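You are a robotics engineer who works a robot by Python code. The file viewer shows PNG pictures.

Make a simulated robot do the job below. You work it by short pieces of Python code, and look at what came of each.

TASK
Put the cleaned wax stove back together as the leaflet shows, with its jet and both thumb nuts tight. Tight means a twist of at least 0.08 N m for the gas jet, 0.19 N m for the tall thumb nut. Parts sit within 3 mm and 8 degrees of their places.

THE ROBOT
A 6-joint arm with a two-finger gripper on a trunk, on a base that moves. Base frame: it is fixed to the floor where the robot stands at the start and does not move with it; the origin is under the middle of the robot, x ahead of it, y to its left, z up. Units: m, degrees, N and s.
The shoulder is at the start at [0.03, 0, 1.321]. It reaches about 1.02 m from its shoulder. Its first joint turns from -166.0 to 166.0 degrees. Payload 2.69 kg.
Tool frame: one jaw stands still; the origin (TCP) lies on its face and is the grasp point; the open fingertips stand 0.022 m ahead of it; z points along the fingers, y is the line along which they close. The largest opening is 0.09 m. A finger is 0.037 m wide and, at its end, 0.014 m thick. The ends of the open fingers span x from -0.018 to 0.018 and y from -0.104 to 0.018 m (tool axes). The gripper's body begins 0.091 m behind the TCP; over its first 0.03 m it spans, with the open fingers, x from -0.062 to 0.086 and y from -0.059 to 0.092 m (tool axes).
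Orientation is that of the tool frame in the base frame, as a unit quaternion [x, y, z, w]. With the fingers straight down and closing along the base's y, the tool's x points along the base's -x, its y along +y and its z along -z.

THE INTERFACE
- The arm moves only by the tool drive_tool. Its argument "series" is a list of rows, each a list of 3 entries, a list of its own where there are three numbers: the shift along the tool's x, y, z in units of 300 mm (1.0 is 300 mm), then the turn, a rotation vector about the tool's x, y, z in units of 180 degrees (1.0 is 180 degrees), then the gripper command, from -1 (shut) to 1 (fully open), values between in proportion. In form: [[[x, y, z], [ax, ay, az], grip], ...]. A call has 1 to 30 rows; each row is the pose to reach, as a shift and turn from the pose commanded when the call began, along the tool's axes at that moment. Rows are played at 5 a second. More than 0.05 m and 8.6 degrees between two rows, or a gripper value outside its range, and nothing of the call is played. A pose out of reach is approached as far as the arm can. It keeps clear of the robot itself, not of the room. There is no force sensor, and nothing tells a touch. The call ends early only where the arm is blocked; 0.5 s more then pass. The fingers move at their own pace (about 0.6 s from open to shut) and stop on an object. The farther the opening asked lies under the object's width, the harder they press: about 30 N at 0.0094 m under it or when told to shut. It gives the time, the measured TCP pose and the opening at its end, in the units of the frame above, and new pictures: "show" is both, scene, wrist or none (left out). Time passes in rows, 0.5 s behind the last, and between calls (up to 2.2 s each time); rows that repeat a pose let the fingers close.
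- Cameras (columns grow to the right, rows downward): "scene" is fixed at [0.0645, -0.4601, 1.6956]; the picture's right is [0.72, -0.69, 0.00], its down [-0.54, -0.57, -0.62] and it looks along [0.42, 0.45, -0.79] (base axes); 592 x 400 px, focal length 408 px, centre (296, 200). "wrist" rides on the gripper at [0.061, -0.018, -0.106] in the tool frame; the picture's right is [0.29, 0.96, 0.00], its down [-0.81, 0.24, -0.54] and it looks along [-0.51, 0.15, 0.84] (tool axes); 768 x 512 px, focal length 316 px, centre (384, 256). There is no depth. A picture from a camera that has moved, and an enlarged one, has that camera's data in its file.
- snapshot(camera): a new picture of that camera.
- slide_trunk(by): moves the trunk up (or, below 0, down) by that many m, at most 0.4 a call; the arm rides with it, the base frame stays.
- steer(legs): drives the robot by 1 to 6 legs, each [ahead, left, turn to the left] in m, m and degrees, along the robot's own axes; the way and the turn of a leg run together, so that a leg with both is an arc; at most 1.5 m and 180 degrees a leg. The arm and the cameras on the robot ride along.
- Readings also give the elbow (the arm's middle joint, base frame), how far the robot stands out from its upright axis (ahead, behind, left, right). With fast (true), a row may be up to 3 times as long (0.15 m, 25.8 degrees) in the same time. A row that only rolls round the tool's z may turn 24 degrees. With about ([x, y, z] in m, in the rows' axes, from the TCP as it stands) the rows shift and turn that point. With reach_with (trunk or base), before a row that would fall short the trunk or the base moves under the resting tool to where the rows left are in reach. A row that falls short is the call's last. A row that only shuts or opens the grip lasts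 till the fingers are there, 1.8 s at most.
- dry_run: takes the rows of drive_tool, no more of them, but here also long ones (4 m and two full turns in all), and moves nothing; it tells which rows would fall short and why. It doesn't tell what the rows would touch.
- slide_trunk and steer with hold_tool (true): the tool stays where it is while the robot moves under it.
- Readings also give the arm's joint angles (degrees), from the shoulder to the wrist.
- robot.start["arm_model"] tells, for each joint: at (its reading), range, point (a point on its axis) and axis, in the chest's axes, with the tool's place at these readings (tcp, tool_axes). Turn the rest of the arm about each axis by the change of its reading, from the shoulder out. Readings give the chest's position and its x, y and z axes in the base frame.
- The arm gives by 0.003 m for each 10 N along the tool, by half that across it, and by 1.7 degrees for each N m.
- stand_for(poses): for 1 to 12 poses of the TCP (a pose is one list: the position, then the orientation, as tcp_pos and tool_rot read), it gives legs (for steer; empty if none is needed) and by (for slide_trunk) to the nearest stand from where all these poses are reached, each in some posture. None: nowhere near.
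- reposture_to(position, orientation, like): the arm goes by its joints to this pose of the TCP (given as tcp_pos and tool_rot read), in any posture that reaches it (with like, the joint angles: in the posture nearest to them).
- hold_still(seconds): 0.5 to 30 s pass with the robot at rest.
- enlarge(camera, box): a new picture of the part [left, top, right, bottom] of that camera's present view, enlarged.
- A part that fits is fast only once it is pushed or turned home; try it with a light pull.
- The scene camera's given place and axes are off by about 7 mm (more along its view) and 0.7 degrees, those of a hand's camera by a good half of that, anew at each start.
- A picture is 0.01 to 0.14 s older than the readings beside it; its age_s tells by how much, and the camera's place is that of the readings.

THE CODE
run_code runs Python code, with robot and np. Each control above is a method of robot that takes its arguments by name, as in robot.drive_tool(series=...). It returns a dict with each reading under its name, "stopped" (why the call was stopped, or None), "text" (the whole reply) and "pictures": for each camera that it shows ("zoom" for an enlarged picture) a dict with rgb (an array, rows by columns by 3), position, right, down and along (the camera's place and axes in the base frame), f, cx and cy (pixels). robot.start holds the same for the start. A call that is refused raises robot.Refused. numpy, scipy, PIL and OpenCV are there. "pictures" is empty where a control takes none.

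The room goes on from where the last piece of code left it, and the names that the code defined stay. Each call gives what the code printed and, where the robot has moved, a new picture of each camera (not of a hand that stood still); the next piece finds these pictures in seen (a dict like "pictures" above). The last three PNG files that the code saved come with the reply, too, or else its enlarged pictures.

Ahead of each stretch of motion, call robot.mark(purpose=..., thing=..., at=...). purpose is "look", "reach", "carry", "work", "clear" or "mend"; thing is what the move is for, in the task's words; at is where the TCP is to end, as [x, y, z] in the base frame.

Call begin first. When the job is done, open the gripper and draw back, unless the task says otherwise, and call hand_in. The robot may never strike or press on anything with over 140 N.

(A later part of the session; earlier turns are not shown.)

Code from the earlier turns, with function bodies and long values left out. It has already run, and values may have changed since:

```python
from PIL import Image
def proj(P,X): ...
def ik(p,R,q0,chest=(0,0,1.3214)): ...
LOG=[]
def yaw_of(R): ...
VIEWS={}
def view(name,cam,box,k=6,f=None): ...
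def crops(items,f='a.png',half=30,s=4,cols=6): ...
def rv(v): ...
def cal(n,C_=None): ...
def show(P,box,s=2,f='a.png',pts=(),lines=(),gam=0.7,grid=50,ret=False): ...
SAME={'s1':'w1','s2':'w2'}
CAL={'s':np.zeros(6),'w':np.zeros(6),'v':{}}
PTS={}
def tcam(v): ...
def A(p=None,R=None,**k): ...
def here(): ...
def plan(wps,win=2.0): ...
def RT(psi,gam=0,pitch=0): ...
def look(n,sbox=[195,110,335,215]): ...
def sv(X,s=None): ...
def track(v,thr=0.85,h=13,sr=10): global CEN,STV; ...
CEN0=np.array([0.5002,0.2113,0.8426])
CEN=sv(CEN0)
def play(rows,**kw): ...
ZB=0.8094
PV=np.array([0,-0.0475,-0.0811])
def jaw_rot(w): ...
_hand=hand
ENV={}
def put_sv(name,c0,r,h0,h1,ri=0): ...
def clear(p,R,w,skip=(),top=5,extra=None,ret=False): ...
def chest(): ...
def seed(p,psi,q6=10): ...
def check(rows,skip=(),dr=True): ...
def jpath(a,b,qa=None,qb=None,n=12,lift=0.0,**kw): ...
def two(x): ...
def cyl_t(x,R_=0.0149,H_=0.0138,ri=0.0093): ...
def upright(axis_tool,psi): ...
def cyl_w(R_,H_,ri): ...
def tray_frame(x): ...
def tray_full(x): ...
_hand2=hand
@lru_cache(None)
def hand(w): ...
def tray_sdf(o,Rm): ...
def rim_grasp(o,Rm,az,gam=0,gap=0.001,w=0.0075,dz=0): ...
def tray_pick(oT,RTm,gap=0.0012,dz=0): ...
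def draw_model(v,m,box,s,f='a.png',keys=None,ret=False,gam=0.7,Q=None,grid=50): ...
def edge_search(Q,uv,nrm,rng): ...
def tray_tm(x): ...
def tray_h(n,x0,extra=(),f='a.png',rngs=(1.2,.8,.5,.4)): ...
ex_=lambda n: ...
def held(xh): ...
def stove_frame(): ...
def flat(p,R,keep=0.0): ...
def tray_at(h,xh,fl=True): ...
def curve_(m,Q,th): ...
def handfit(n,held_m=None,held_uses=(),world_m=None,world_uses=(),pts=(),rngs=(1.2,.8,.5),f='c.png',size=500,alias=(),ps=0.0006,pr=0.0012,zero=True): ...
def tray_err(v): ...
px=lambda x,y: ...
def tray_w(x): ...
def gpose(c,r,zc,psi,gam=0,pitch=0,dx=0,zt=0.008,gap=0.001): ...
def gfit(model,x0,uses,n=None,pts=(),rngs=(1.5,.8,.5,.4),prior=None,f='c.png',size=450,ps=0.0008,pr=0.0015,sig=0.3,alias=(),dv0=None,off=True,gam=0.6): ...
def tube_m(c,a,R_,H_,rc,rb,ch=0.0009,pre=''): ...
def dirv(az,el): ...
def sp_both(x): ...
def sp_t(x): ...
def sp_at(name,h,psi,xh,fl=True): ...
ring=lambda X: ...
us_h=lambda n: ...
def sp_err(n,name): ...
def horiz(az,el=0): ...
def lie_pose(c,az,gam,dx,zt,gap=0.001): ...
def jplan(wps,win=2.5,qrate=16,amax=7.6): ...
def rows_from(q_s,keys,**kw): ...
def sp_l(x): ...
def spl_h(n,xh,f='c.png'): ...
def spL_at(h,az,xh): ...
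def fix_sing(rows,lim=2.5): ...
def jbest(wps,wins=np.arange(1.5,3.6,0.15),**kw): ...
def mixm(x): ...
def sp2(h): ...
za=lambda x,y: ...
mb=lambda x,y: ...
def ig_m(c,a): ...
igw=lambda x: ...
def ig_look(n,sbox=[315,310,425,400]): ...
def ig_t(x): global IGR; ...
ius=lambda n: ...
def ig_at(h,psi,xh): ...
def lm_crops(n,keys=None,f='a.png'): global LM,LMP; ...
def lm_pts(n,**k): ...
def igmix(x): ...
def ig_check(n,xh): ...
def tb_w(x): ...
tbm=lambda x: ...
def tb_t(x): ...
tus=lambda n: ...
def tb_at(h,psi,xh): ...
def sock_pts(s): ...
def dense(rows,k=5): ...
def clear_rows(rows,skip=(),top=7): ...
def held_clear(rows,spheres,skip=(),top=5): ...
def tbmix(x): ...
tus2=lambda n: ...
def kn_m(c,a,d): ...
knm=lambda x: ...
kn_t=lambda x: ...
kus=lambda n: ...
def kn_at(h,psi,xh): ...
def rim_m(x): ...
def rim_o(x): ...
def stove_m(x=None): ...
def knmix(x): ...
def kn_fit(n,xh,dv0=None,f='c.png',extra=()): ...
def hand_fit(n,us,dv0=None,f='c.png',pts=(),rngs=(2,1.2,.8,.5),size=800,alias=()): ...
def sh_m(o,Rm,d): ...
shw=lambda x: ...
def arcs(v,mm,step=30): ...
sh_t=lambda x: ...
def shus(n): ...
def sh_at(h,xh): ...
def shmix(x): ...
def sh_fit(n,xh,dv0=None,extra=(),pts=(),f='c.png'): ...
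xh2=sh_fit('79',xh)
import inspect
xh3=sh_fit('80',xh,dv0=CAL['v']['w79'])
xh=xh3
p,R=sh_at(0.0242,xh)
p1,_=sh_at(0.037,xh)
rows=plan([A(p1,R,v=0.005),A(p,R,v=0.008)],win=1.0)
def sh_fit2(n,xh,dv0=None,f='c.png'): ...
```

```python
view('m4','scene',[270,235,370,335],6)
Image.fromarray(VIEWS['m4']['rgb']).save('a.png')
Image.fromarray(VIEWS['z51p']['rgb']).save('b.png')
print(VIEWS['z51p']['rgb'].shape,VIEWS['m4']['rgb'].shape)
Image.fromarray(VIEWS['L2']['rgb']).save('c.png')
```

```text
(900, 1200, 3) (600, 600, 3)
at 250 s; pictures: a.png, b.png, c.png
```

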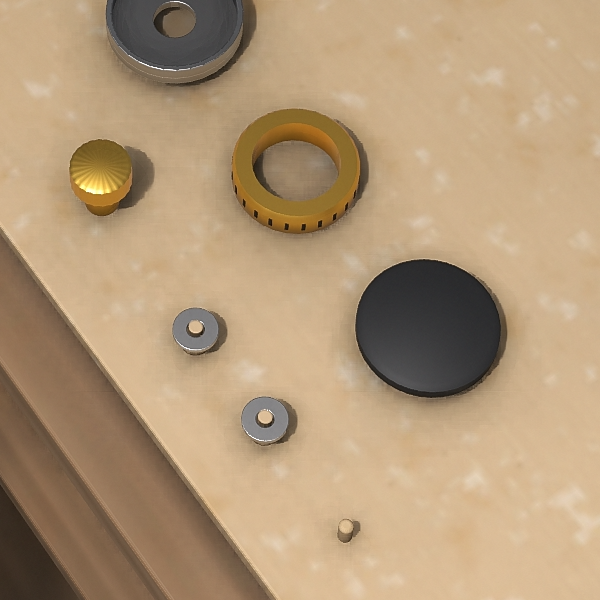

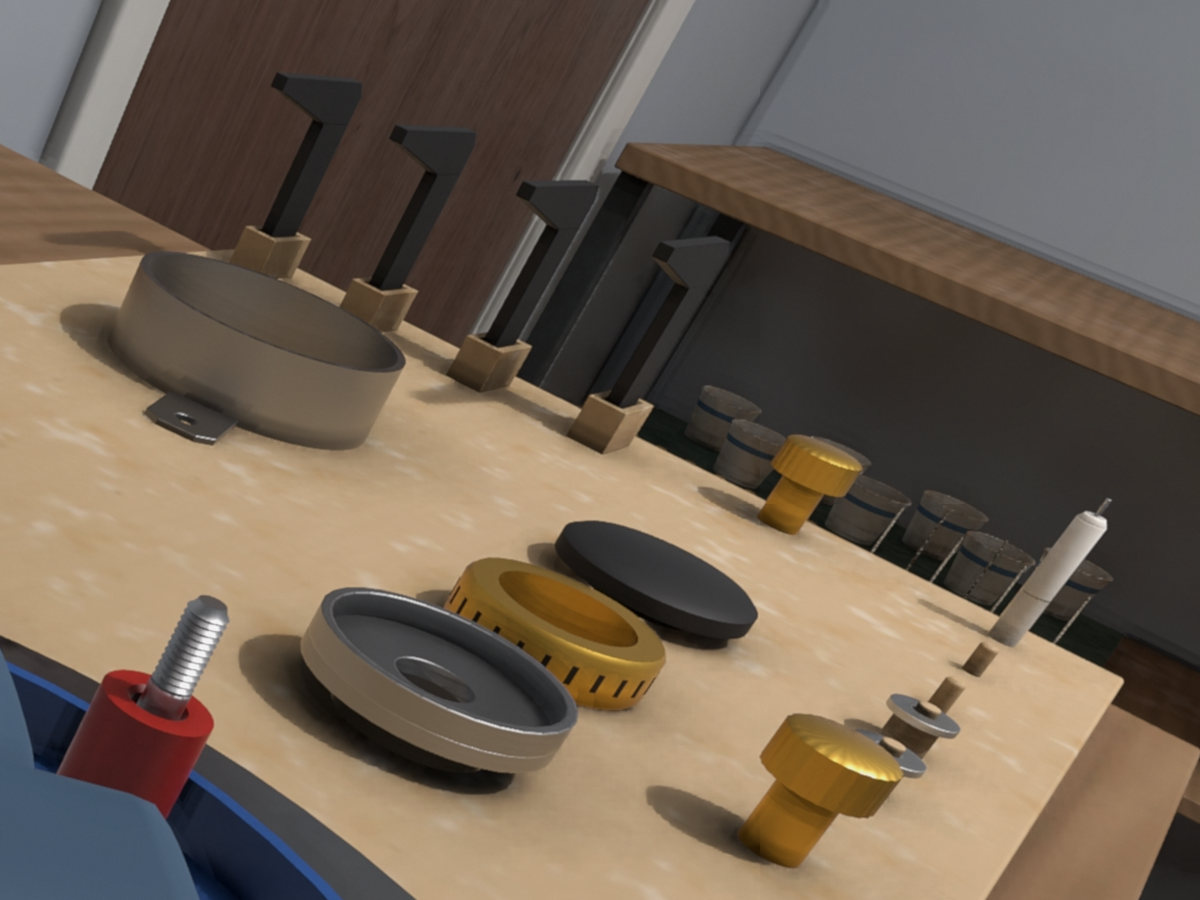

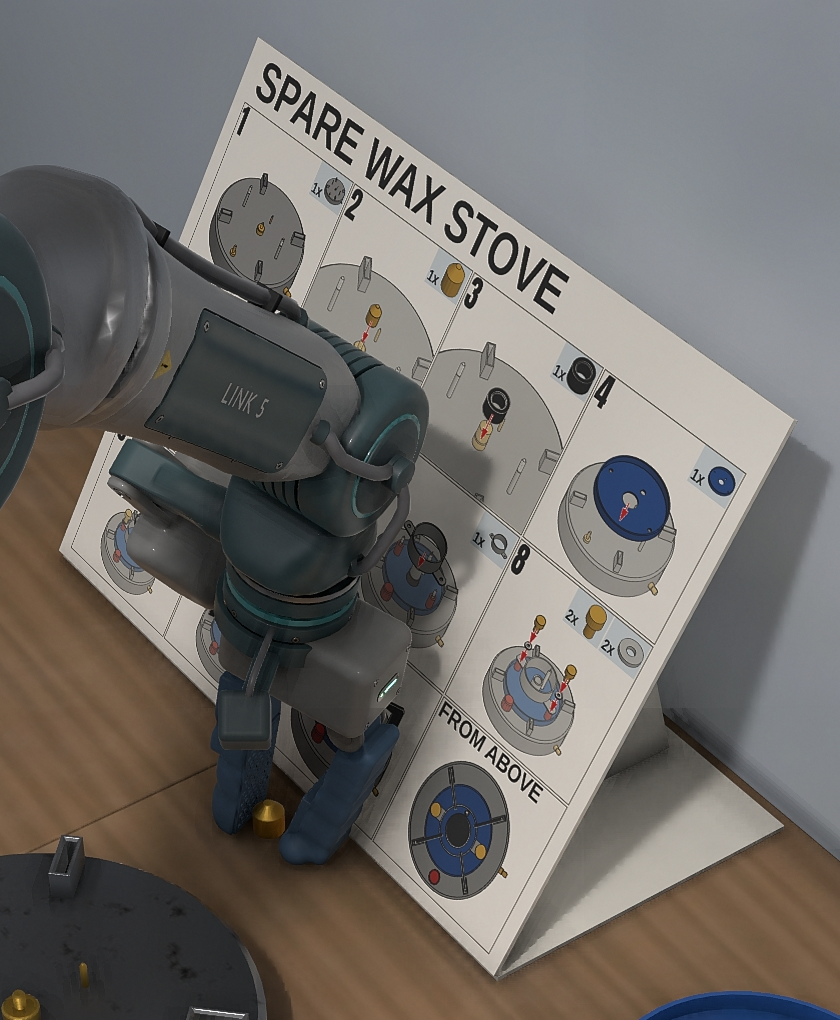

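```python
view('L3','scene',[245,55,350,165],6)
show('L3',[0,0,630,660],2,f='a.png',grid=0)
```

```text
@lru_cache(None)
at 250 s; pictures: a.png
```

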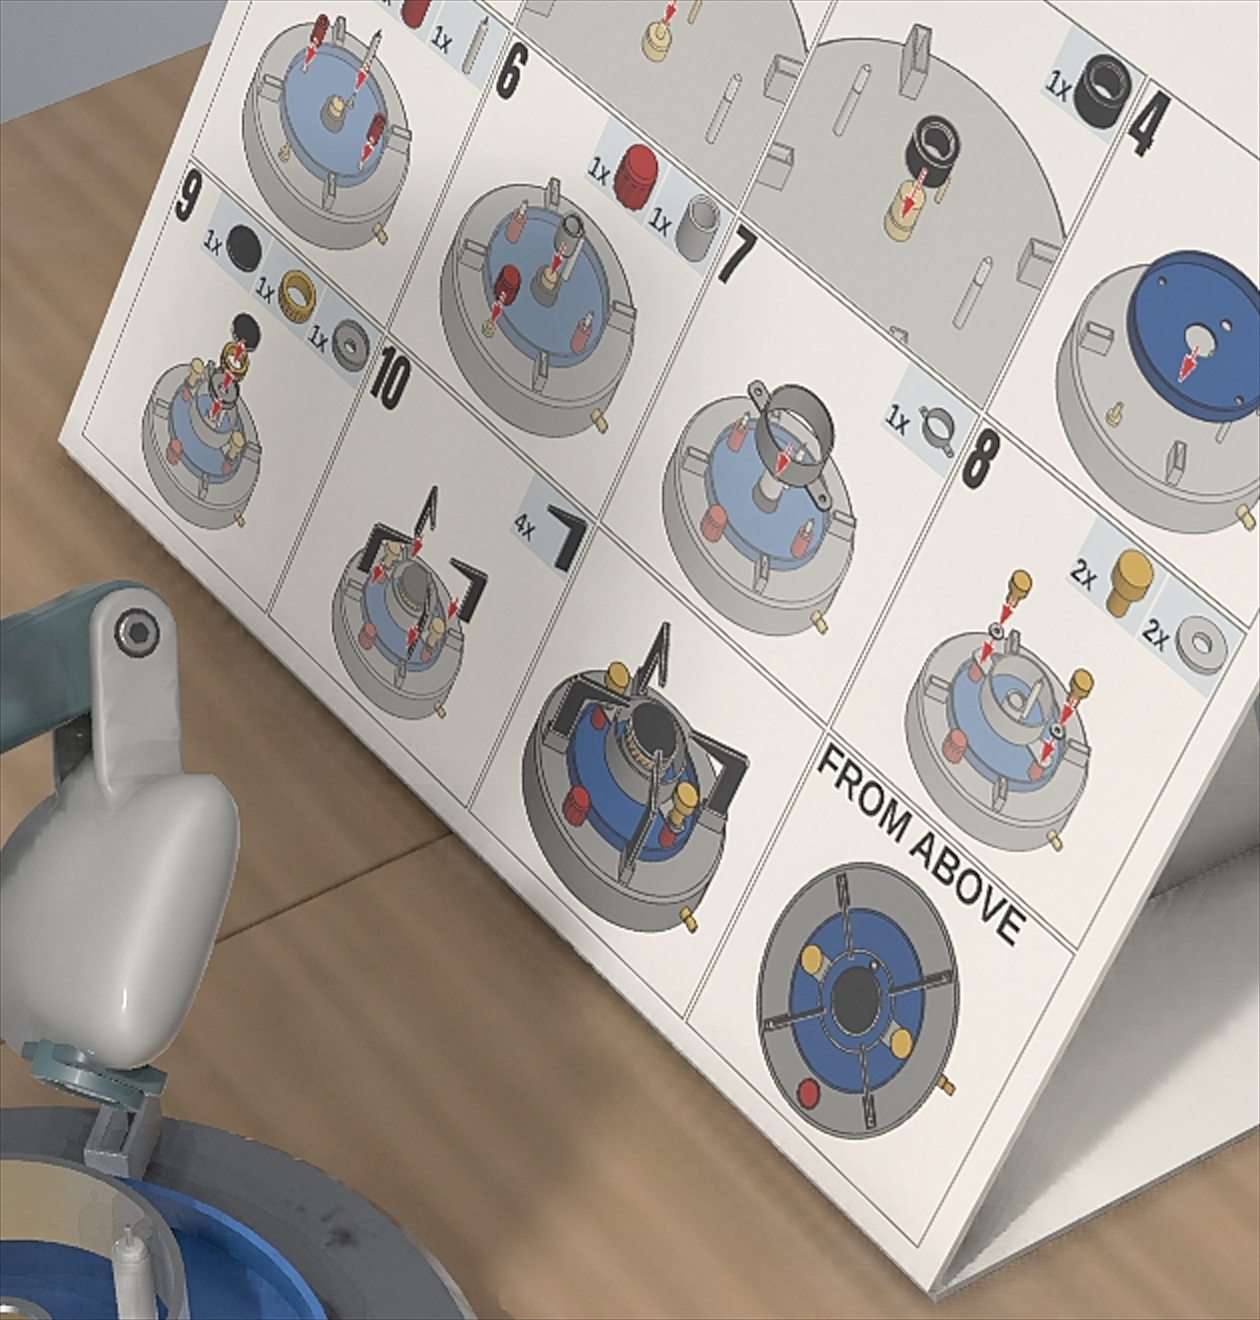

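```python
Z=np.array([0,0,1.])
def wa_m(c,a,R_=0.009,t=0.0016,rh=0.0035,pre=''):
    c=np.array(c); return {pre+'top':(c+a*t/2,R_,a),pre+'bot':(c-a*t/2,R_,a),pre+'in':(c+a*t/2,rh,a)}
def nut_m(c,a,d,pre=''):
    """c = centre of the foot"""
    Rh,h0,h1,Rs=d[:4]; c=np.array(c)
    return {pre+'ht':(c+a*h1,Rh,a),pre+'hb':(c+a*h0,Rh,a),pre+'hs':(None,c+a*h0,c+a*h1,Rh),pre+'foot':(c,Rs,a),pre+'ss':(None,c,c+a*h0*0.55,Rs)}
m={}
m.update(wa_m([0.3723,-0.1588,0.8186],Z,pre='a')); m.update(wa_m([0.365,-0.204,0.8186],Z,pre='b'))
m.update(nut_m([0.3873,-0.0887,ZB],Z,[0.0125,0.0175,0.0265,0.0065],pre='n'))
ims=[draw_model('m4',m,[40,110,340,470],2.5,ret=True),draw_model('z51p',m,[700,600,1000,890],3,ret=True)]
out=Image.new('RGB',(1650,900)); out.paste(ims[0],(0,0)); out.paste(ims[1],(750,0)); out.save('a.png')
for v in ['w41','w47','w47x','w44','w54','w76','w79','w69','w70','w71','w74','w75','w55','w56','w61','w62']:
    Q=cal(v); print(v,[np.round(proj(Q,np.array(p))).astype(int).tolist() for p in ([0.3723,-0.1588,0.8186],[0.365,-0.204,0.8186],[0.3873,-0.0887,0.83],[0.42,-0.38,0.83])],Q['position'].round(3),v in CAL['v'])
```

```text
w41 [[770, 825], [509, 774], [1140, 953], [-385, 976]] [ 0.263 -0.097  0.961] True
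w47 [[1355, 999], [1165, 968], [1621, 1089], [181, 1188]] [ 0.227 -0.257  0.952] True
w47x [[303, 83], [5, -56], [678, 295], [-1174, -21]] [ 0.348 -0.007  1.027] False
w44 [[-832, -608], [-1308, -814], [-287, -336], [-2701, -629]] [0.404 0.125 1.027] True
w54 [[1588, 1090], [1512, 1001], [1693, 1246], [810, 780]] [ 0.288 -0.399  0.998] True
w76 [[-50, -654], [-25, -136], [-273, -2475], [413, 989]] [ 0.514 -0.178  0.978] True
w79 [[845, 1290], [831, 1342], [871, 1223], [939, 1536]] [0.444 0.262 1.038] True
w69 [[-5451, 14152], [-2428, 11546], [-9336, 14030], [6120, 17636]] [ 0.646 -0.276  0.961] True
w70 [[-2004, 6662], [-822, 6179], [-3581, 6310], [2979, 7036]] [ 0.647 -0.281  0.934] False
w71 [[-2137, 6814], [-908, 6292], [-3778, 6475], [2959, 7139]] [ 0.647 -0.283  0.934] False
w74 [[-1332, 190], [-1746, 96], [-857, 358], [-2655, 388]] [0.332 0.215 0.983] True
w75 [[-1359, 185], [-1777, 90], [-881, 355], [-2680, 385]] [0.333 0.216 0.981] True
w55 [[1658, 1198], [1576, 1107], [1772, 1363], [773, 884]] [ 0.289 -0.4    0.964] False
w56 [[1660, 1199], [1579, 1107], [1773, 1363], [779, 884]] [ 0.29  -0.402  0.964] False
w61 [[-127085, -258987], [11575, 20318], [-4027, -11061], [6298, 6750]] [0.474 0.151 0.999] False
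w62 [[-2445, -5038], [-5244, -7856], [-503, -3237], [-16222, -10659]] [0.497 0.031 0.972] True
at 250 s; pictures: a.png
```

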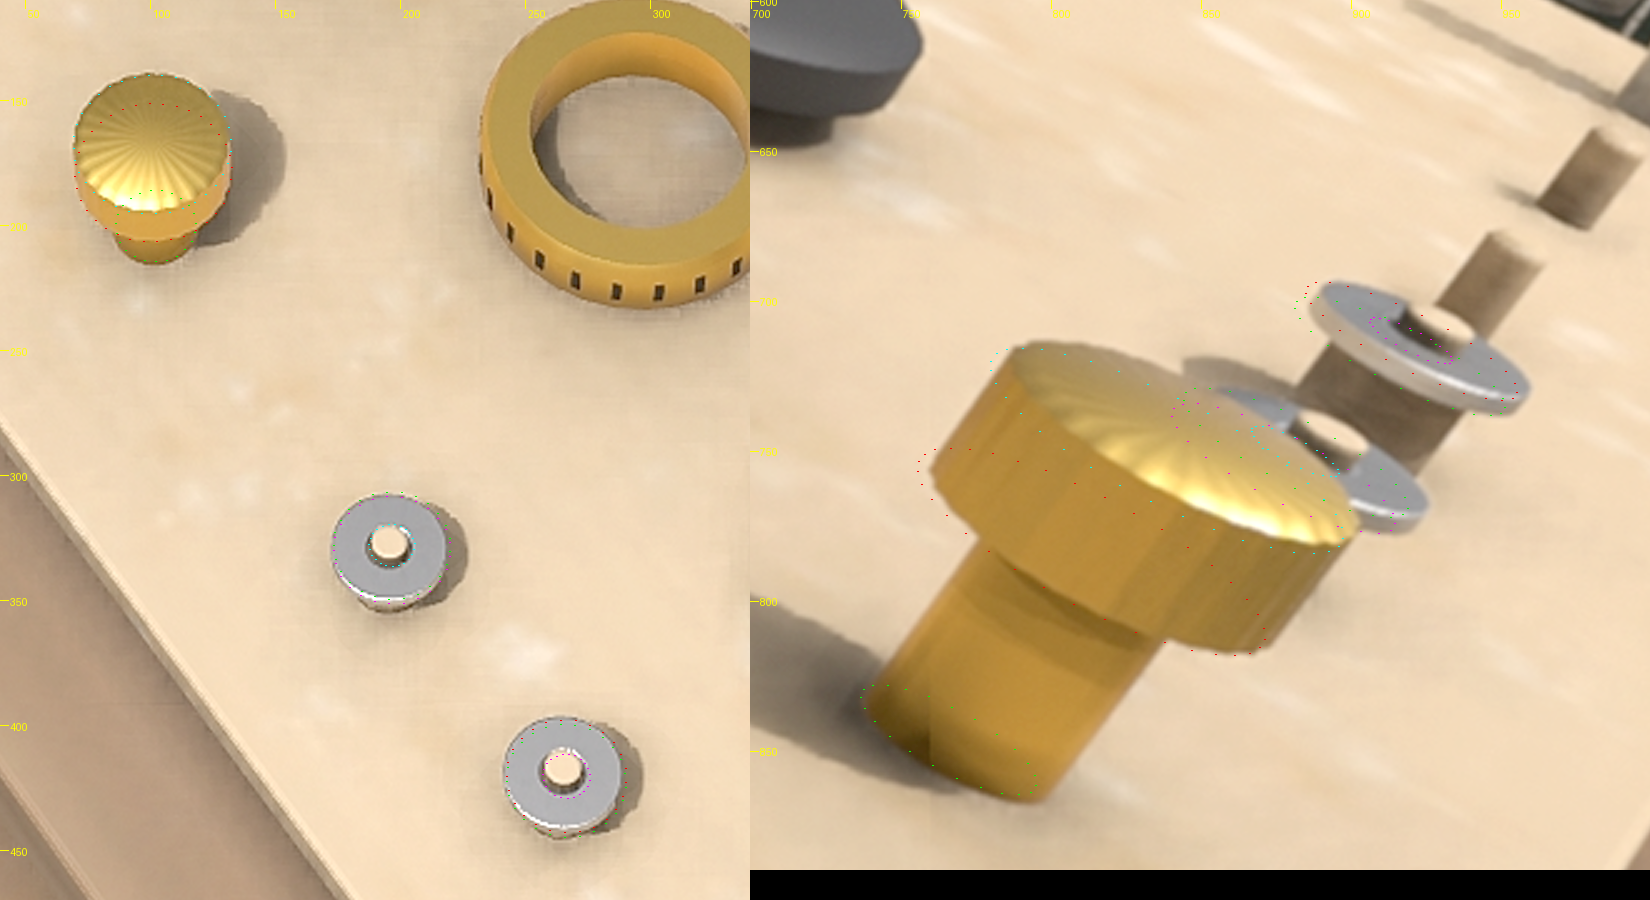

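```python
def two_w(x):
    m={}; m.update(wa_m([x[0],x[1],x[4]],Z,x[5],x[6],x[7],'a')); m.update(wa_m([x[2],x[3],x[4]],Z,x[5],x[6],x[7],'b')); return m
us=[]
for v in ['m4','w41','w47']:
    for k in 'ab': us+=[(v,k+'top','far'),(v,k+'bot',(-40,40))]
us+=[('m4','ain','near'),('m4','bin','near'),('z51p','bbot','near')]
xw=gfit(two_w,[0.3723,-0.1588,0.3645,-0.2033,0.8186,0.009,0.0016,0.0035],us,rngs=(1.0,.6,.4,.3),size=450,f='a.png',prior=lambda x:[(x[6]-0.0016)/0.0002])
def nm(x): return nut_m([x[0],x[1],ZB],Z,x[2:6])
us=[]
for v in ['m4','w41','w47','z51p']:
    us+=[(v,'hb',(-60,60)),(v,'foot',(-50,50))]
for v in ['w41','w47','z51p']: us+=[(v,'hs','both')]
us+=[('m4','ht','far'),('z51p','ss','both'),('z51p','ht',(-60,60))]
xn=gfit(nm,[0.3873,-0.0887,0.0122,0.0175,0.0265,0.0065],us,rngs=(1.0,.6,.4,.3),size=450,f='b.png')
```

```text
fit [ 0.3717 -0.1587  0.3649 -0.2031  0.819   0.0089  0.0015  0.0036] res 0.060
fit [ 0.3868 -0.0887  0.0123  0.0177  0.0276  0.0069] res 0.058
at 250 s; pictures: a.png, b.png
```

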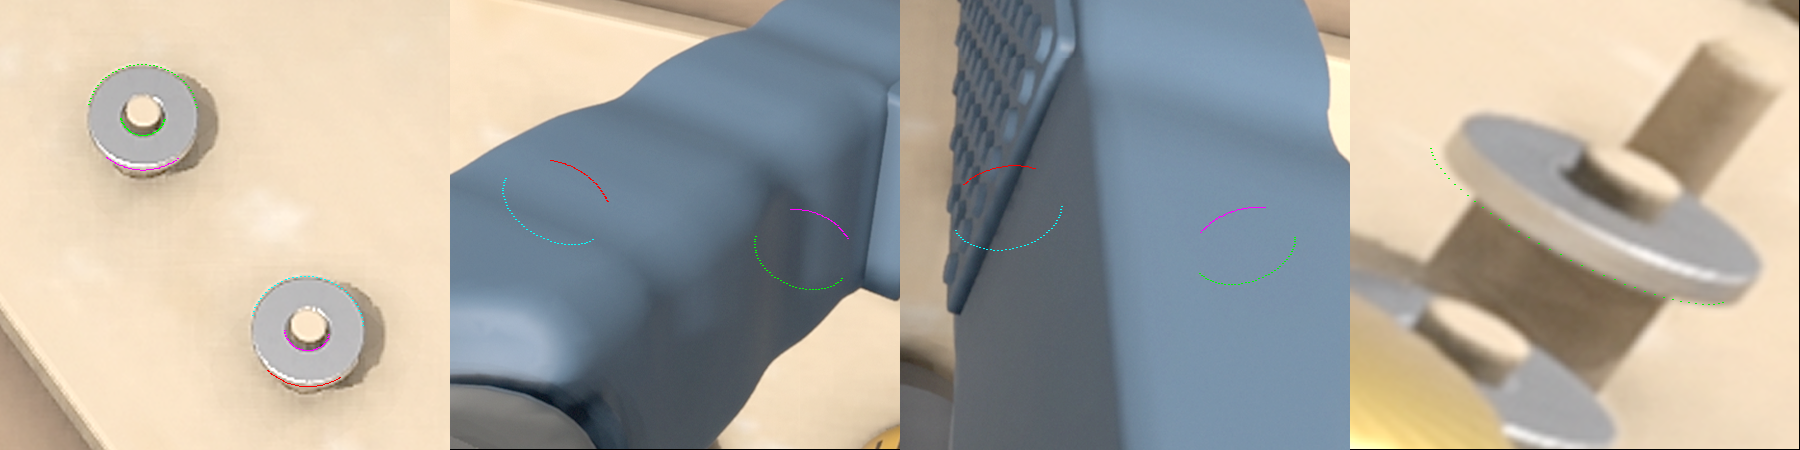

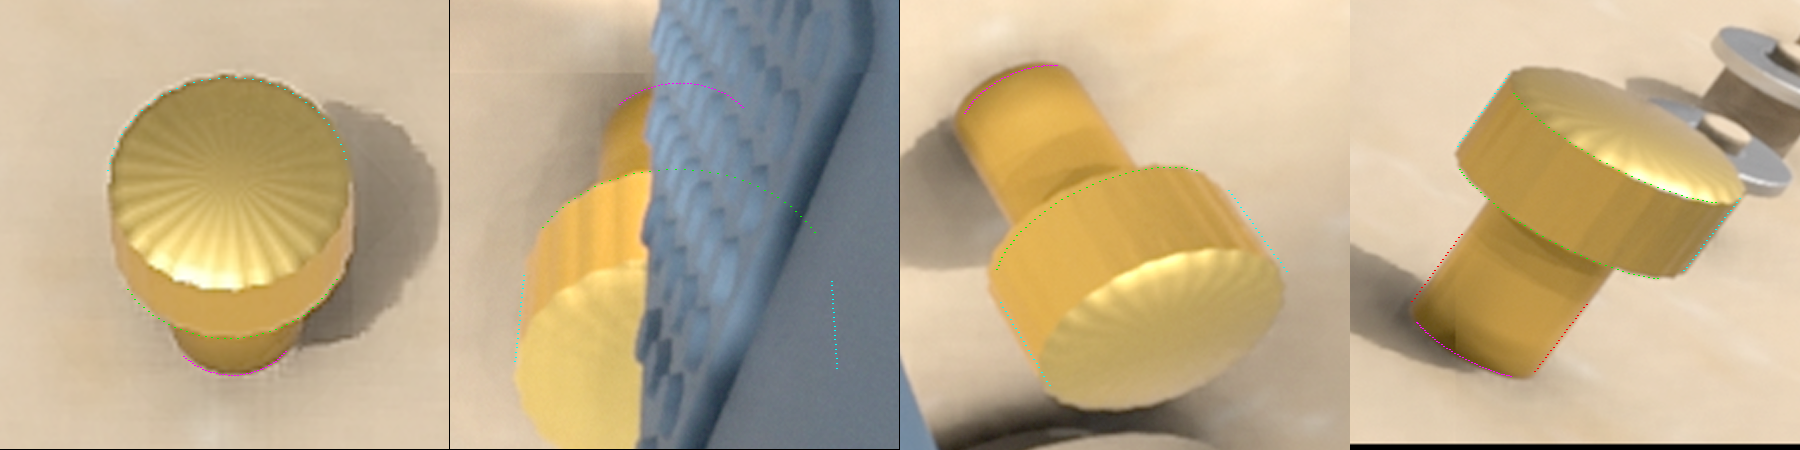

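```python
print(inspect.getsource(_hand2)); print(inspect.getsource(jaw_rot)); print(PV)
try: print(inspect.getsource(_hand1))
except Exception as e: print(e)
for i,(p,R,r) in enumerate(LOG[:45]):
    print(i,round(r['time'],1) if 'time' in r else list(r.keys()),np.round(p,4),round(yaw_of(R),1),round(r['joint angles'][6],1),r.get('opening'))
```

```text
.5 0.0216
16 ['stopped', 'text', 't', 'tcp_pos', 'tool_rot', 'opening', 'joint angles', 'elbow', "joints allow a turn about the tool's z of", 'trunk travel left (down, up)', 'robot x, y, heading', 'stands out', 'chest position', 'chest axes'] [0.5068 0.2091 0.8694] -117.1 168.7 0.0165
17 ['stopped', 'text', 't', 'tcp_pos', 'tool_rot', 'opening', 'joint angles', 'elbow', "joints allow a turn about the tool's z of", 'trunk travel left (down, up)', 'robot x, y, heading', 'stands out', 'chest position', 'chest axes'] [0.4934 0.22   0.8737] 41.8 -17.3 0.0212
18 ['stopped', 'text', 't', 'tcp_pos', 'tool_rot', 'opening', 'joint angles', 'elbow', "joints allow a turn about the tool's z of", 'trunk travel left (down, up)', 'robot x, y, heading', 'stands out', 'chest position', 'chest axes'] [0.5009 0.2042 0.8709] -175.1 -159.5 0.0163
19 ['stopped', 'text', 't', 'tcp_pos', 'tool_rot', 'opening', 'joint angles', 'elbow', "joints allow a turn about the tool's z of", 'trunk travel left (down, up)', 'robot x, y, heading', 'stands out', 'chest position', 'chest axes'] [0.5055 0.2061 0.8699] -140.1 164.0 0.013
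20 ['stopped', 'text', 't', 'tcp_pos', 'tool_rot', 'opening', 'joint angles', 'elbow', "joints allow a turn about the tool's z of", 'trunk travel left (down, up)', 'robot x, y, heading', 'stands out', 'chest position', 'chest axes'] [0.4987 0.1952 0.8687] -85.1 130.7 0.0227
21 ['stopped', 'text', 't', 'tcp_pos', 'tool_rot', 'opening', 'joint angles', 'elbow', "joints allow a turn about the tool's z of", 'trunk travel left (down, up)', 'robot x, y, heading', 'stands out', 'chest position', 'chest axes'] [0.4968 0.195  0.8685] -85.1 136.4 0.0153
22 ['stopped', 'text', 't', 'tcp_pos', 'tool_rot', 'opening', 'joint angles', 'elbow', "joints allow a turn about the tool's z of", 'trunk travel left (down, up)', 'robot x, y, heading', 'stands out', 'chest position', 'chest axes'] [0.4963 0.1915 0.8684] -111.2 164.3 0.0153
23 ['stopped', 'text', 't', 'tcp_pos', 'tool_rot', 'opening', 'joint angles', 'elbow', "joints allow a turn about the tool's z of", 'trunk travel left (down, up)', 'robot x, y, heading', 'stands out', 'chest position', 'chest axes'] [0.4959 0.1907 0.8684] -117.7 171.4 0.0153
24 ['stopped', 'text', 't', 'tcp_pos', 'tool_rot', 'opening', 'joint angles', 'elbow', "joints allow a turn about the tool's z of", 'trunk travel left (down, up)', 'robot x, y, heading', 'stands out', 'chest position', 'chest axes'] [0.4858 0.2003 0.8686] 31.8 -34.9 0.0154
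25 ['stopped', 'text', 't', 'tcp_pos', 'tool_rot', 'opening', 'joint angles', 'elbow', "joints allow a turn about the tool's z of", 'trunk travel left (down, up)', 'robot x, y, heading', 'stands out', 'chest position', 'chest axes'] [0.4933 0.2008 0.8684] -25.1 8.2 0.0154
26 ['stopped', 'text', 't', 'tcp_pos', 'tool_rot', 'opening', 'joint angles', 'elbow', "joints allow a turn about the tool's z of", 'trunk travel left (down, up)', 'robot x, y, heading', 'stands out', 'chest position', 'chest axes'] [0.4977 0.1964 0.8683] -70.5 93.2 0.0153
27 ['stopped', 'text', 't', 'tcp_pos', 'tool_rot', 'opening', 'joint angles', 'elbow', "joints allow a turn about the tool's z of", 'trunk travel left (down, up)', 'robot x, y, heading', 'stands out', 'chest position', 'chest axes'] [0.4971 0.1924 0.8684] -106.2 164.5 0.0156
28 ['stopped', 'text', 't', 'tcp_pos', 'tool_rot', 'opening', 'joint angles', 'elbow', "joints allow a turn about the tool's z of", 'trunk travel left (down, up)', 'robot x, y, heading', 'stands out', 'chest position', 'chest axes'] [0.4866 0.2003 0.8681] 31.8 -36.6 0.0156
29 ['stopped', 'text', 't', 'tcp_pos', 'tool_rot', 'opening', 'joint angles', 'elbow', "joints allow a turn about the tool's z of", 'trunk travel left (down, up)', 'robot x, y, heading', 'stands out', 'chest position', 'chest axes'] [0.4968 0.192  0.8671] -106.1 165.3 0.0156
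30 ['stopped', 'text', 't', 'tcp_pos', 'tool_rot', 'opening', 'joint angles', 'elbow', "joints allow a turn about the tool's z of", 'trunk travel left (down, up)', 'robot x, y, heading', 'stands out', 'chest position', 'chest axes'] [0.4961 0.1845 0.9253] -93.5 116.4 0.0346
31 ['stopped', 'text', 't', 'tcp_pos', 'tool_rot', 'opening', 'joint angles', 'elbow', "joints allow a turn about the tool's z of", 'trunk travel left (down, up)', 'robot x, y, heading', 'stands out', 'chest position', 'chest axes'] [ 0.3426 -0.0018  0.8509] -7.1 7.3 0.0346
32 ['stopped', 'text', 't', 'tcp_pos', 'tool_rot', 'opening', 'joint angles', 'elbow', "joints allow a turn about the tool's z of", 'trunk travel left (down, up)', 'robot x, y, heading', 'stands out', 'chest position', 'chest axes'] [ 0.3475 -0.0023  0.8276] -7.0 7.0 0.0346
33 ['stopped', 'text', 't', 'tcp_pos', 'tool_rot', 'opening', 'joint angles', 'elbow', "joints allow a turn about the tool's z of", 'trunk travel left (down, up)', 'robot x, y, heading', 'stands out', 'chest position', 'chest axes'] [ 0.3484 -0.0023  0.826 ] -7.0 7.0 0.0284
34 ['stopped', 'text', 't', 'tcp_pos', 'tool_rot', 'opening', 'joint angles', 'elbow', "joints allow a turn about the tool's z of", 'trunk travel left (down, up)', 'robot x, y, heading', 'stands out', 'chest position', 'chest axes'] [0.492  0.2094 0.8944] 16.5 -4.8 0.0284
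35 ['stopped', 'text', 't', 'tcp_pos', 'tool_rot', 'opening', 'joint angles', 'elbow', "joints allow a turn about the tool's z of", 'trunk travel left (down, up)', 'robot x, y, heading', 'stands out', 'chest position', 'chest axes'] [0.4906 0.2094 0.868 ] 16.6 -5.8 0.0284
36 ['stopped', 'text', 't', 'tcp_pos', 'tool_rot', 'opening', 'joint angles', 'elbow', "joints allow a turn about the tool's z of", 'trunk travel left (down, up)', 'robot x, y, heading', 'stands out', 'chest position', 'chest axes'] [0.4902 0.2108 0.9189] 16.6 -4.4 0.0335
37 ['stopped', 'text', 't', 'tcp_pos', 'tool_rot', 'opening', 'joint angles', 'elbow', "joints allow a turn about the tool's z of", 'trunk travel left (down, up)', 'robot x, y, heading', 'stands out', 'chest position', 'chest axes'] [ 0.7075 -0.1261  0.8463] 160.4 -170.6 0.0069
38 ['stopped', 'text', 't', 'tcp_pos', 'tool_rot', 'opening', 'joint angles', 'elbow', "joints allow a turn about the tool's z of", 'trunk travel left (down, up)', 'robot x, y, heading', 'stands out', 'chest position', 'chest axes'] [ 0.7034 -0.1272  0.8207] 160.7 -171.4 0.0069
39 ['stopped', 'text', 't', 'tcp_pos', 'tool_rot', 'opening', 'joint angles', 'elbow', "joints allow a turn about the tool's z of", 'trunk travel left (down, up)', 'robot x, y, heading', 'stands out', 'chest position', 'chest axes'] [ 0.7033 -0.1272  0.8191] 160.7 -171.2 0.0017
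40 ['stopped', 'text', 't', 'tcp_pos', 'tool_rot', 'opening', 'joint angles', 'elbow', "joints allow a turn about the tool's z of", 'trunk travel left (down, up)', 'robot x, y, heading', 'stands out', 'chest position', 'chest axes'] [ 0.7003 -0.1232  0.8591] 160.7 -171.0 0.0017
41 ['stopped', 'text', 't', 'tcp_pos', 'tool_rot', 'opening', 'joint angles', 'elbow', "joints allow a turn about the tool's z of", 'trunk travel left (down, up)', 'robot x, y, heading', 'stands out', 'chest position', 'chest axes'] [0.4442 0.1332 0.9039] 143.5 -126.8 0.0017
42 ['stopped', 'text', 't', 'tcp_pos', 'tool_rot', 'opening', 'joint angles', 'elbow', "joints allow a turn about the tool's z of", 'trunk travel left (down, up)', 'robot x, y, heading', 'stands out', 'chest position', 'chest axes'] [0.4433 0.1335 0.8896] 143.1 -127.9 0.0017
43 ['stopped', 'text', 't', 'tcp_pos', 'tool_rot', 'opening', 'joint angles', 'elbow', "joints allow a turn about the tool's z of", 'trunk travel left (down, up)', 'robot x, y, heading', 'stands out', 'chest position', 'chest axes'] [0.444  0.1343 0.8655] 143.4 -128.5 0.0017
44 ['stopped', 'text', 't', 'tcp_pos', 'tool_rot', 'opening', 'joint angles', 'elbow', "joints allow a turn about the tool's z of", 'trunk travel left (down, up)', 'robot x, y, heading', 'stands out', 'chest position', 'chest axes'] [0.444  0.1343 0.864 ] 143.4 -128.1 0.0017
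at 250 s; pictures: none, as the robot has not moved
```

```python
for i,(p,R,r) in enumerate(LOG[:31]):
    print(i,round(r['t'],1),np.round(p[2],4),round(yaw_of(R),1),round(r['joint angles'][6],1),r.get('opening'))
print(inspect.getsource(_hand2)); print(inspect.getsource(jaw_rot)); print(PV)
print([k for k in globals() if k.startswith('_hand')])
```

```text
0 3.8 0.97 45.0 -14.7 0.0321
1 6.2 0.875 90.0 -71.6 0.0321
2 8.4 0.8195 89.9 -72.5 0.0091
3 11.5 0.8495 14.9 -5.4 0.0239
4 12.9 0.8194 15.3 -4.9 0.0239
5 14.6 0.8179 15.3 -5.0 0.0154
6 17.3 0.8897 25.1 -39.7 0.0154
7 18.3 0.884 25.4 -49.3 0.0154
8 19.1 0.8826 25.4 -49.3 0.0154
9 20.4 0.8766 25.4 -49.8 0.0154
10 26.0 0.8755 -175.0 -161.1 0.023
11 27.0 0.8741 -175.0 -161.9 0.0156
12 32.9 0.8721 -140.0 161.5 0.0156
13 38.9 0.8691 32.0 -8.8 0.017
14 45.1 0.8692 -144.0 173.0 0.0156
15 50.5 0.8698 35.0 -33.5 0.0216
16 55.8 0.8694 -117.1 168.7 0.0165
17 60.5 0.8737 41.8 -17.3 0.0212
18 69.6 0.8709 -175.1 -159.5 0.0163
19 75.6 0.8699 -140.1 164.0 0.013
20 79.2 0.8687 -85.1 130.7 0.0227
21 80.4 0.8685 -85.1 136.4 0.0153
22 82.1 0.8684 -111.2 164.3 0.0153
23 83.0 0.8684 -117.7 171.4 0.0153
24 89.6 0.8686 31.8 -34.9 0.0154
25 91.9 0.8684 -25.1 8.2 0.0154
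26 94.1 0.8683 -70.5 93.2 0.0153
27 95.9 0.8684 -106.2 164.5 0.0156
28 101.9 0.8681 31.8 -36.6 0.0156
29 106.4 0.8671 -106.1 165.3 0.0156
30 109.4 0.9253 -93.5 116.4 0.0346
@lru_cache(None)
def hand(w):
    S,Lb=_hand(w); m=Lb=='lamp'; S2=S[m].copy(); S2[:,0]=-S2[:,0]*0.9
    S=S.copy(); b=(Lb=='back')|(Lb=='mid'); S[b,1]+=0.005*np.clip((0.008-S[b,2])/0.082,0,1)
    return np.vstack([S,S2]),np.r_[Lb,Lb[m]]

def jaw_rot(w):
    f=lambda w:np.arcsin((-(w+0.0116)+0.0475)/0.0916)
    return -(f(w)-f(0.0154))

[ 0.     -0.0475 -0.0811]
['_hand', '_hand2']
at 250 s; pictures: none, as the robot has not moved
```

```python
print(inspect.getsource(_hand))
# which stored scene views see the fingers most nearly side-on
res=[]
for v,P in VIEWS.items():
    if P['cam']=='scene' and v in SAME and SAME[v] in VIEWS:
        try: Q=tcam(v)
        except Exception as e: continue
        d=Q['position']/np.linalg.norm(Q['position']); res.append((round(abs(d[0]),2),v,d.round(2).tolist(),round(np.linalg.norm(Q['position']),2)))
print(sorted(res)[::-1][:12])
```

```text
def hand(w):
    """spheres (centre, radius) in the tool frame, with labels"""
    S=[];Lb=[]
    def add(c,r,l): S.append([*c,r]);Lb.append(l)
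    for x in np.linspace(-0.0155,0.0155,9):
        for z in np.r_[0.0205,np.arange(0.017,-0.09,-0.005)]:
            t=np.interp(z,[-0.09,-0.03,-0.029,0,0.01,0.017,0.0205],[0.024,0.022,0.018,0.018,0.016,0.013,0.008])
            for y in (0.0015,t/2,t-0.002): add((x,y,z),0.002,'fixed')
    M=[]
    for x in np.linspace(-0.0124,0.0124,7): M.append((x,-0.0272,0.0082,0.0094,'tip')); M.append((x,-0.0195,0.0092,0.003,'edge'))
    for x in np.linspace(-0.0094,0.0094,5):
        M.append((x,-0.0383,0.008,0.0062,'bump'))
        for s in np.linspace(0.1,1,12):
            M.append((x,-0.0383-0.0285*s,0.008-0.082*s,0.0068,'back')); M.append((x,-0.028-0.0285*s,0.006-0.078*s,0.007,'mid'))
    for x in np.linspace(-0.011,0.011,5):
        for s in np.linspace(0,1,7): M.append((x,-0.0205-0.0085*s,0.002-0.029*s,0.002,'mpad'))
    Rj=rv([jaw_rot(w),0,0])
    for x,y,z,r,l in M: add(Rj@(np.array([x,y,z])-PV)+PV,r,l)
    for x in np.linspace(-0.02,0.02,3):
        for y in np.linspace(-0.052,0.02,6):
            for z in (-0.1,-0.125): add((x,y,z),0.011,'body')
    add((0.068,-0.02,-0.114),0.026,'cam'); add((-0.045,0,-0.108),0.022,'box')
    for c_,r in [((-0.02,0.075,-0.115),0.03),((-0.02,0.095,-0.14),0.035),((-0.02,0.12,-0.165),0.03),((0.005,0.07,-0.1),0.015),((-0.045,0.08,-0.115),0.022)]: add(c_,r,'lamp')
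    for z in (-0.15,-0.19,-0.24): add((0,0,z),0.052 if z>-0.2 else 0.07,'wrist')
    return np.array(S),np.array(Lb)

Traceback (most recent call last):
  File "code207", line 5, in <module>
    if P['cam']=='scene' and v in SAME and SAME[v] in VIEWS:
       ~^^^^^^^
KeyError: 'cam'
at 250 s; pictures: none, as the robot has not moved
```

```python
res=[]
for v,P in VIEWS.items():
    if P.get('cam')=='scene' and ('w'+v[1:]) in VIEWS and v[0]=='s':
        SAME.setdefault(v,'w'+v[1:])
        try: Q=tcam(v)
        except Exception as e: continue
        d=Q['position']/np.linalg.norm(Q['position']); res.append((round(float(abs(d[0])),2),v,d.round(2).tolist(),round(float(np.linalg.norm(Q['position'])),2)))
res=sorted(res)[::-1]
print(res[:12])
its=[]
for _,v,d,_ in res[:8]:
    Q=tcam(v); its.append((v,VIEWS[v],proj(Q,np.array([0,-0.015,0.008]))))
crops(its,'a.png',half=110,s=2,cols=4)
```

```text
[(0.71, 's1', [0.71, -0.21, -0.67], 1.08), (0.7, 's53', [0.7, 0.65, 0.3], 1.16), (0.7, 's14', [-0.7, 0.13, -0.71], 1.14), (0.69, 's52', [0.69, 0.65, 0.3], 1.15), (0.69, 's16', [-0.69, -0.01, -0.72], 1.14), (0.68, 's51', [0.68, 0.66, 0.31], 1.14), (0.67, 's30', [0.67, -0.41, -0.62], 1.12), (0.67, 's12', [-0.67, 0.19, -0.72], 1.13), (0.66, 's32', [0.66, -0.41, -0.62], 1.1), (0.66, 's17', [-0.66, 0.2, -0.72], 1.14), (0.65, 's79', [-0.65, -0.26, -0.71], 1.08), (0.65, 's31', [0.65, -0.4, -0.65], 1.14)]
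at 250 s; pictures: a.png
```

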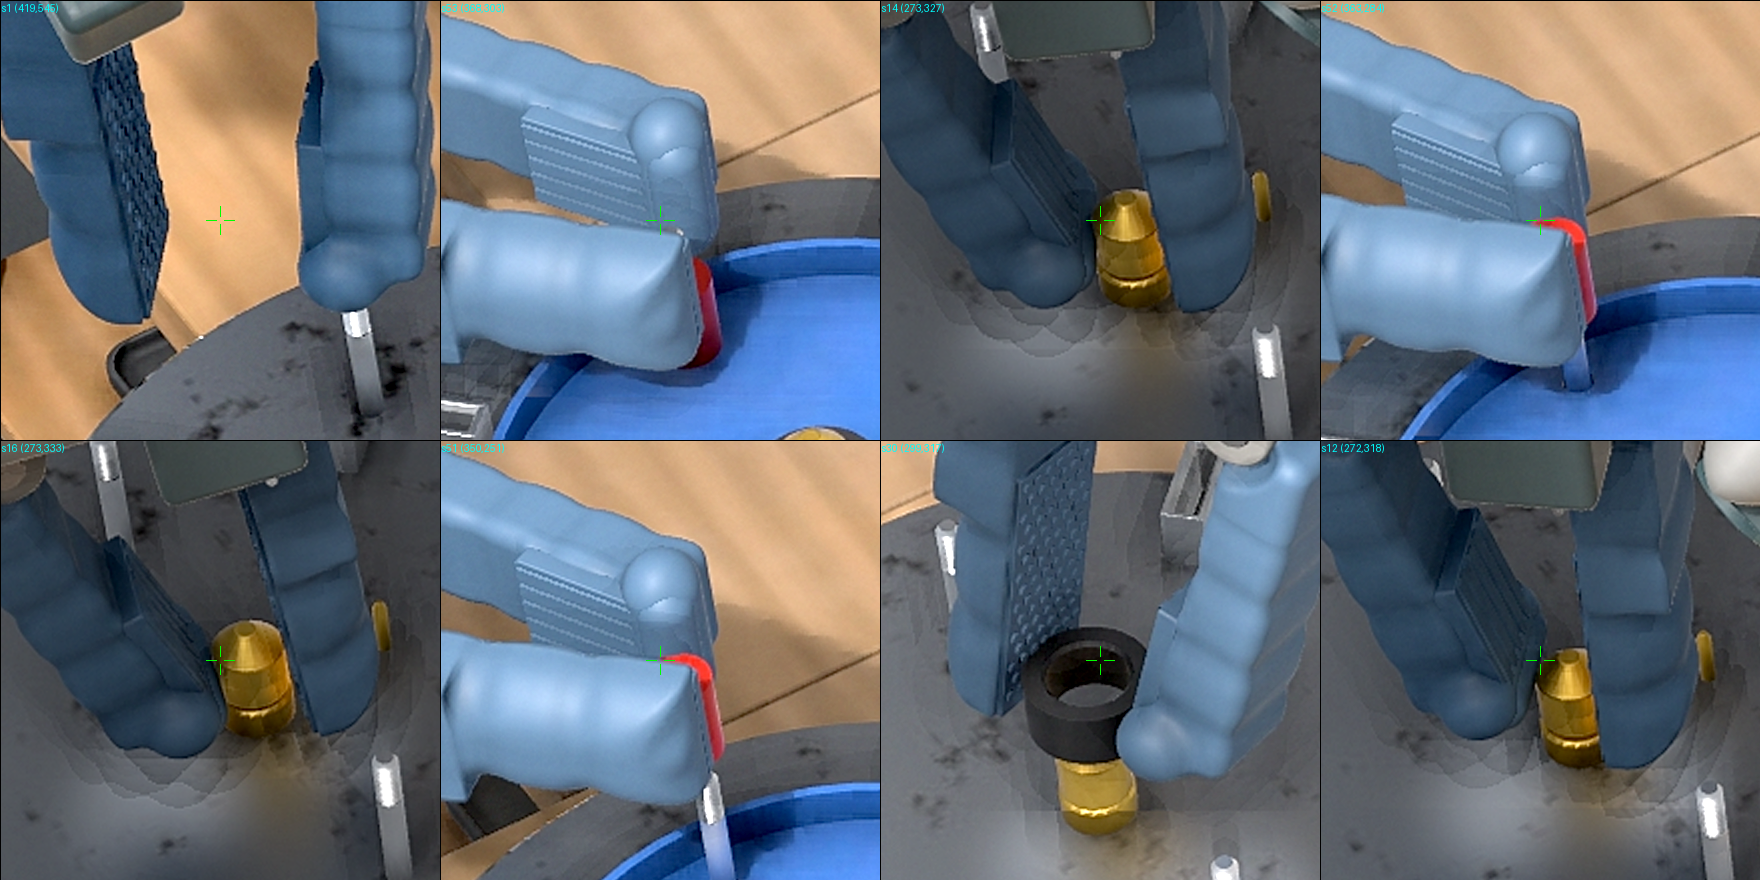

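```python
us=[]
for k in 'ab': us+=[('m4',k+'top','far'),('m4',k+'bot',(-40,40)),('m4',k+'in','near'),('w54',k+'top','all')]
us+=[('w47x','atop','all')]
xw=gfit(two_w,[0.3720,-0.1588,0.3645,-0.2033,0.8186,0.009,0.0016,0.0036],us,rngs=(1.0,.6,.4,.3),size=450,f='a.png',prior=lambda x:[(x[6]-0.0016)/0.0002])
# shield into the obstacle list
put_sv('ring',CEN0,0.0433,0.0242,0.0502,0.0409)
def sd_tab(X):
    mid,syaw,_=stove_frame(); L=(X-np.r_[mid[:2],CEN[2]+0.0252])@rv([0,0,syaw])
    d=np.stack([np.abs(L[:,0])-0.0112,np.abs(np.abs(L[:,1])-0.058)-0.016,np.abs(L[:,2])-0.001],1)
    return np.linalg.norm(np.maximum(d,0),axis=1)+np.minimum(d.max(1),0)
ENV['tabs']=sd_tab
print(stove_frame(),sv(PTS['studR']),sv(PTS['studL']))
def edge_c(w): return rv([jaw_rot(w),0,0])@(np.array([0,-0.0236,0.0101])-PV)+PV
def wpose(c,r,zc,psi,gam,dx,up,gap=0.001):
    """disc of radius r, mid height zc; the moving edge's centre ends 'up' above its mid plane"""
    e=edge_c(2*r-0.0008); R=RT(psi,gam); g=np.radians(gam)
    # tool point on the pad at the disc's height
    zp=e[2]-e[1]*np.tan(g)+up/np.cos(g)
    pad=np.array([c[0],c[1],zc])+RT(psi)[:,1]*(r+gap)
    return pad-R@np.array([dx,0,zp]),R
for psi in (-101,79):
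  for nm_,c,z,dx in (('w1',xw[:2],xw[4],0.005),('w2',xw[2:4],xw[4],-0.005),('R',sv(PTS['studR']),CEN[2]+0.036,0.005),('L',sv(PTS['studL']),CEN[2]+0.036,-0.005)):
    p,R=wpose(c,0.009,z,psi,9,dx*(1 if psi<0 else -1),0.0014,gap=0.001 if nm_[0]=='w' else 0)
    a=A(p,R); print(psi,nm_,p.round(4),ik(a['p'],a['R'],seed(p,psi,20),chest())[0].round(0)); clear(p,R,0.023)
```

```text
fit [ 0.3715 -0.1588  0.3649 -0.2032  0.8195  0.0089  0.0016  0.0037] res 0.063
(array([0.4913, 0.1899, 0.8823]), np.float64(-0.19332665065265875), np.float64(0.12584838730273654)) [0.4793 0.1281 0.8822] [0.5034 0.2516 0.8823]
-101 w1 [ 0.378  -0.1652  0.8353] [ 27.  42.   0. 137. -18.  -7.  92.]
w1/fixed -0.0  board/tip 1.6  table/tip 13.3  w2/fixed 15.6  cap/fixed 29.4
-101 w2 [ 0.3732 -0.1997  0.8353] [ 33.  42.   0. 135. -32.  -6. 101.]
w2/fixed 0.3  board/tip 1.6  table/tip 13.3  w1/fixed 15.6  cap/fixed 20.9
-101 R [0.4847 0.122  0.8944] [-17.  37.   0. 124. -19.  12. 137.]
tabs/fixed 3.6  studR/fixed 4.9  spR/fixed 6.4  ring/fixed 7.7  trayw/tip 15.5
-101 L [0.5108 0.2553 0.8944] [-31.  42.   0. 110. -15.  22. 146.]
tabs/fixed 3.6  studL/fixed 4.9  spL/fixed 6.4  ring/fixed 7.7  trayw/tip 15.5
79 w1 [ 0.3632 -0.1623  0.8353] [ 25.  44.   0. 127.  -7.  18. -97.]
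w1/fixed -0.3  board/tip 1.6  table/tip 13.3  cap/back 14.6  crown/back 16.1
79 w2 [ 0.3585 -0.1968  0.8353] [  30.   44.    0.  125.   -9.   19. -100.]
w2/fixed -0.3  cap/back 1.3  board/tip 1.6  table/tip 13.3  w1/fixed 14.0
79 R [0.4719 0.1244 0.8944] [-14.  41.   0. 114.   7.  34. -71.]
tabs/fixed 3.6  studR/fixed 4.9  spR/fixed 6.4  ring/fixed 7.8  trayw/tip 15.5
79 L [0.498  0.2578 0.8944] [-26.  46.   0. 100.   9.  41. -59.]
tabs/fixed 3.6  studL/fixed 4.9  spL/fixed 6.4  ring/fixed 7.8  trayw/tip 15.5
at 250 s; pictures: a.png
```

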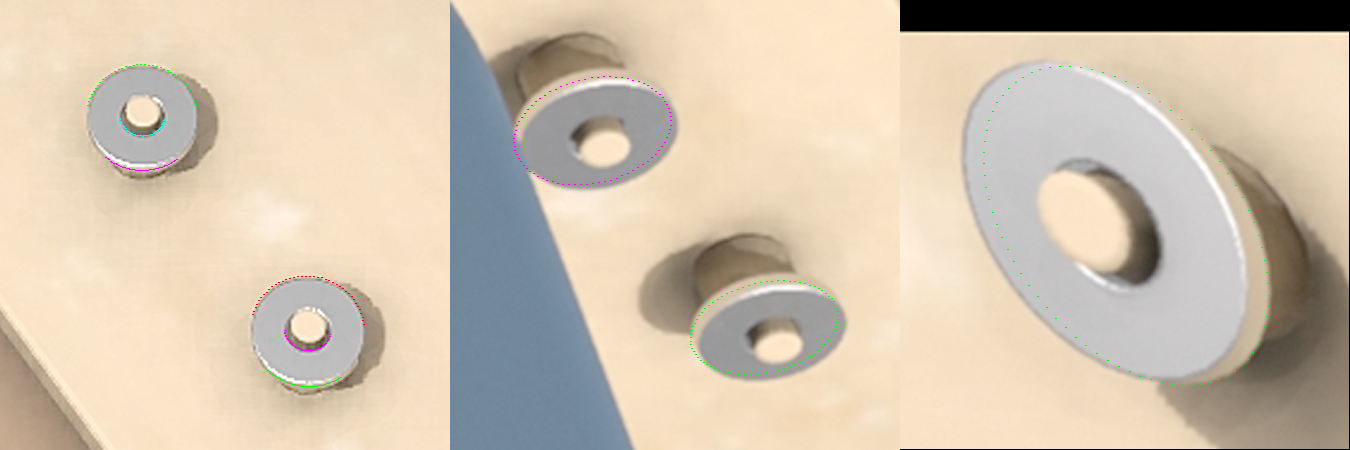

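```python
view('m5','scene',[275,215,375,315],6); view('m6','scene',[365,315,415,365],6)
def disc_m(c,a,R_,h0,h1,pre=''):
    c=np.array(c); return {pre+'t':(c+a*h1,R_,a),pre+'b':(c+a*h0,R_,a),pre+'s':(None,c+a*h0,c+a*h1,R_)}
m={}
m.update(disc_m([0.4631,-0.0525,ZB],Z,0.029,0.009,0.0185,'bowl')); m.update(disc_m([0.4513,-0.1351,ZB],Z,0.026,0,0.012,'cr')); m.update(disc_m([0.44,-0.22,ZB],Z,0.029,0.005,0.009,'cap'))
ims=[draw_model('m5',m,[50,50,500,550],1.8,ret=True),draw_model('z51p',m,[270,480,800,820],1.9,ret=True)]
out=Image.new('RGB',(1820,900)); out.paste(ims[0],(0,0)); out.paste(ims[1],(810,0)); out.save('a.png')
for v in ['w41','w47','w47x','w44','w54','w76','w55','w42','w43','w48','w49','w31','w32','w33','w37','w38','w39','w40','w58','w59','w60','w63','w64','w65','w77','w78']:
    Q=cal(v); print(v,[np.round(proj(Q,np.array(p))).astype(int).tolist() for p in ([0.4631,-0.0525,0.825],[0.4513,-0.1351,0.82],[0.44,-0.22,0.817],[0.42,-0.38,0.83])],Q['position'].round(3),v in CAL['v'])
```

```text
w41 [[1267, 1184], [917, 1113], [533, 1046], [-385, 976]] [ 0.263 -0.097  0.961] True
w47 [[1594, 1239], [1343, 1206], [1035, 1176], [181, 1188]] [ 0.227 -0.257  0.952] True
w47x [[840, 682], [478, 537], [48, 374], [-1174, -21]] [ 0.348 -0.007  1.027] False
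w44 [[197, 296], [-293, 121], [-882, -79], [-2701, -629]] [0.404 0.125 1.027] True
w54 [[1551, 1361], [1425, 1244], [1266, 1105], [810, 780]] [ 0.288 -0.399  0.998] True
w76 [[1162, -2548], [759, -551], [596, 253], [413, 989]] [ 0.514 -0.178  0.978] True
w55 [[1606, 1470], [1470, 1353], [1296, 1212], [773, 884]] [ 0.289 -0.4    0.964] False
w42 [[1287, 1287], [906, 1212], [488, 1143], [-519, 1084]] [ 0.26  -0.097  0.937] True
w43 [[1297, 1301], [911, 1225], [489, 1155], [-530, 1096]] [ 0.26  -0.099  0.935] False
w48 [[1653, 1324], [1384, 1291], [1053, 1262], [112, 1296]] [ 0.229 -0.258  0.93 ] False
w49 [[1649, 1323], [1381, 1291], [1051, 1262], [112, 1296]] [ 0.228 -0.258  0.929] False
w31 [[-1247, -1162], [-3337, -2826], [-9466, -7654], [12600, 9567]] [0.46  0.168 0.989] True
w32 [[-435, -622], [-1393, -1409], [-3099, -2793], [-48043, -38677]] [0.46 0.17 1.04] True
w33 [[972, 1310], [1228, 1308], [1483, 1312], [1978, 1378]] [ 0.786 -0.132  0.954] True
w37 [[2197, 70], [2759, -58], [3415, -212], [5426, -675]] [0.507 0.109 1.018] True
w38 [[2294, 39], [2926, -111], [3677, -295], [6141, -884]] [0.506 0.108 1.002] True
w39 [[2482, 26], [3223, -148], [4124, -364], [7357, -1118]] [0.507 0.11  0.979] False
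w40 [[2479, 30], [3219, -144], [4119, -359], [7341, -1111]] [0.507 0.109 0.979] True
w58 [[-672, -1981], [-3096, -5086], [-19725, -26248], [6423, 6954]] [0.473 0.147 1.002] True
w59 [[-678, -1973], [-3093, -5052], [-19096, -25318], [6505, 7029]] [0.473 0.147 1.   ] True
w60 [[-749, -2073], [-3376, -5431], [-25312, -33281], [6276, 6755]] [0.474 0.147 0.998] True
w63 [[255, -748], [-1191, -1639], [-3805, -3235], [155114, 95463]] [0.499 0.031 0.948] False
w64 [[290, -709], [-1114, -1571], [-3615, -3093], [405316, 249887]] [0.498 0.029 0.949] False
w65 [[-458, -99], [-1207, -436], [-2223, -878], [-6738, -2720]] [0.425 0.187 1.014] True
w77 [[1242, -5286], [639, -878], [483, 241], [314, 1094]] [ 0.513 -0.182  0.947] False
w78 [[1177, -2728], [753, -565], [589, 265], [408, 1007]] [ 0.513 -0.177  0.973] True
at 250 s; pictures: a.png
```

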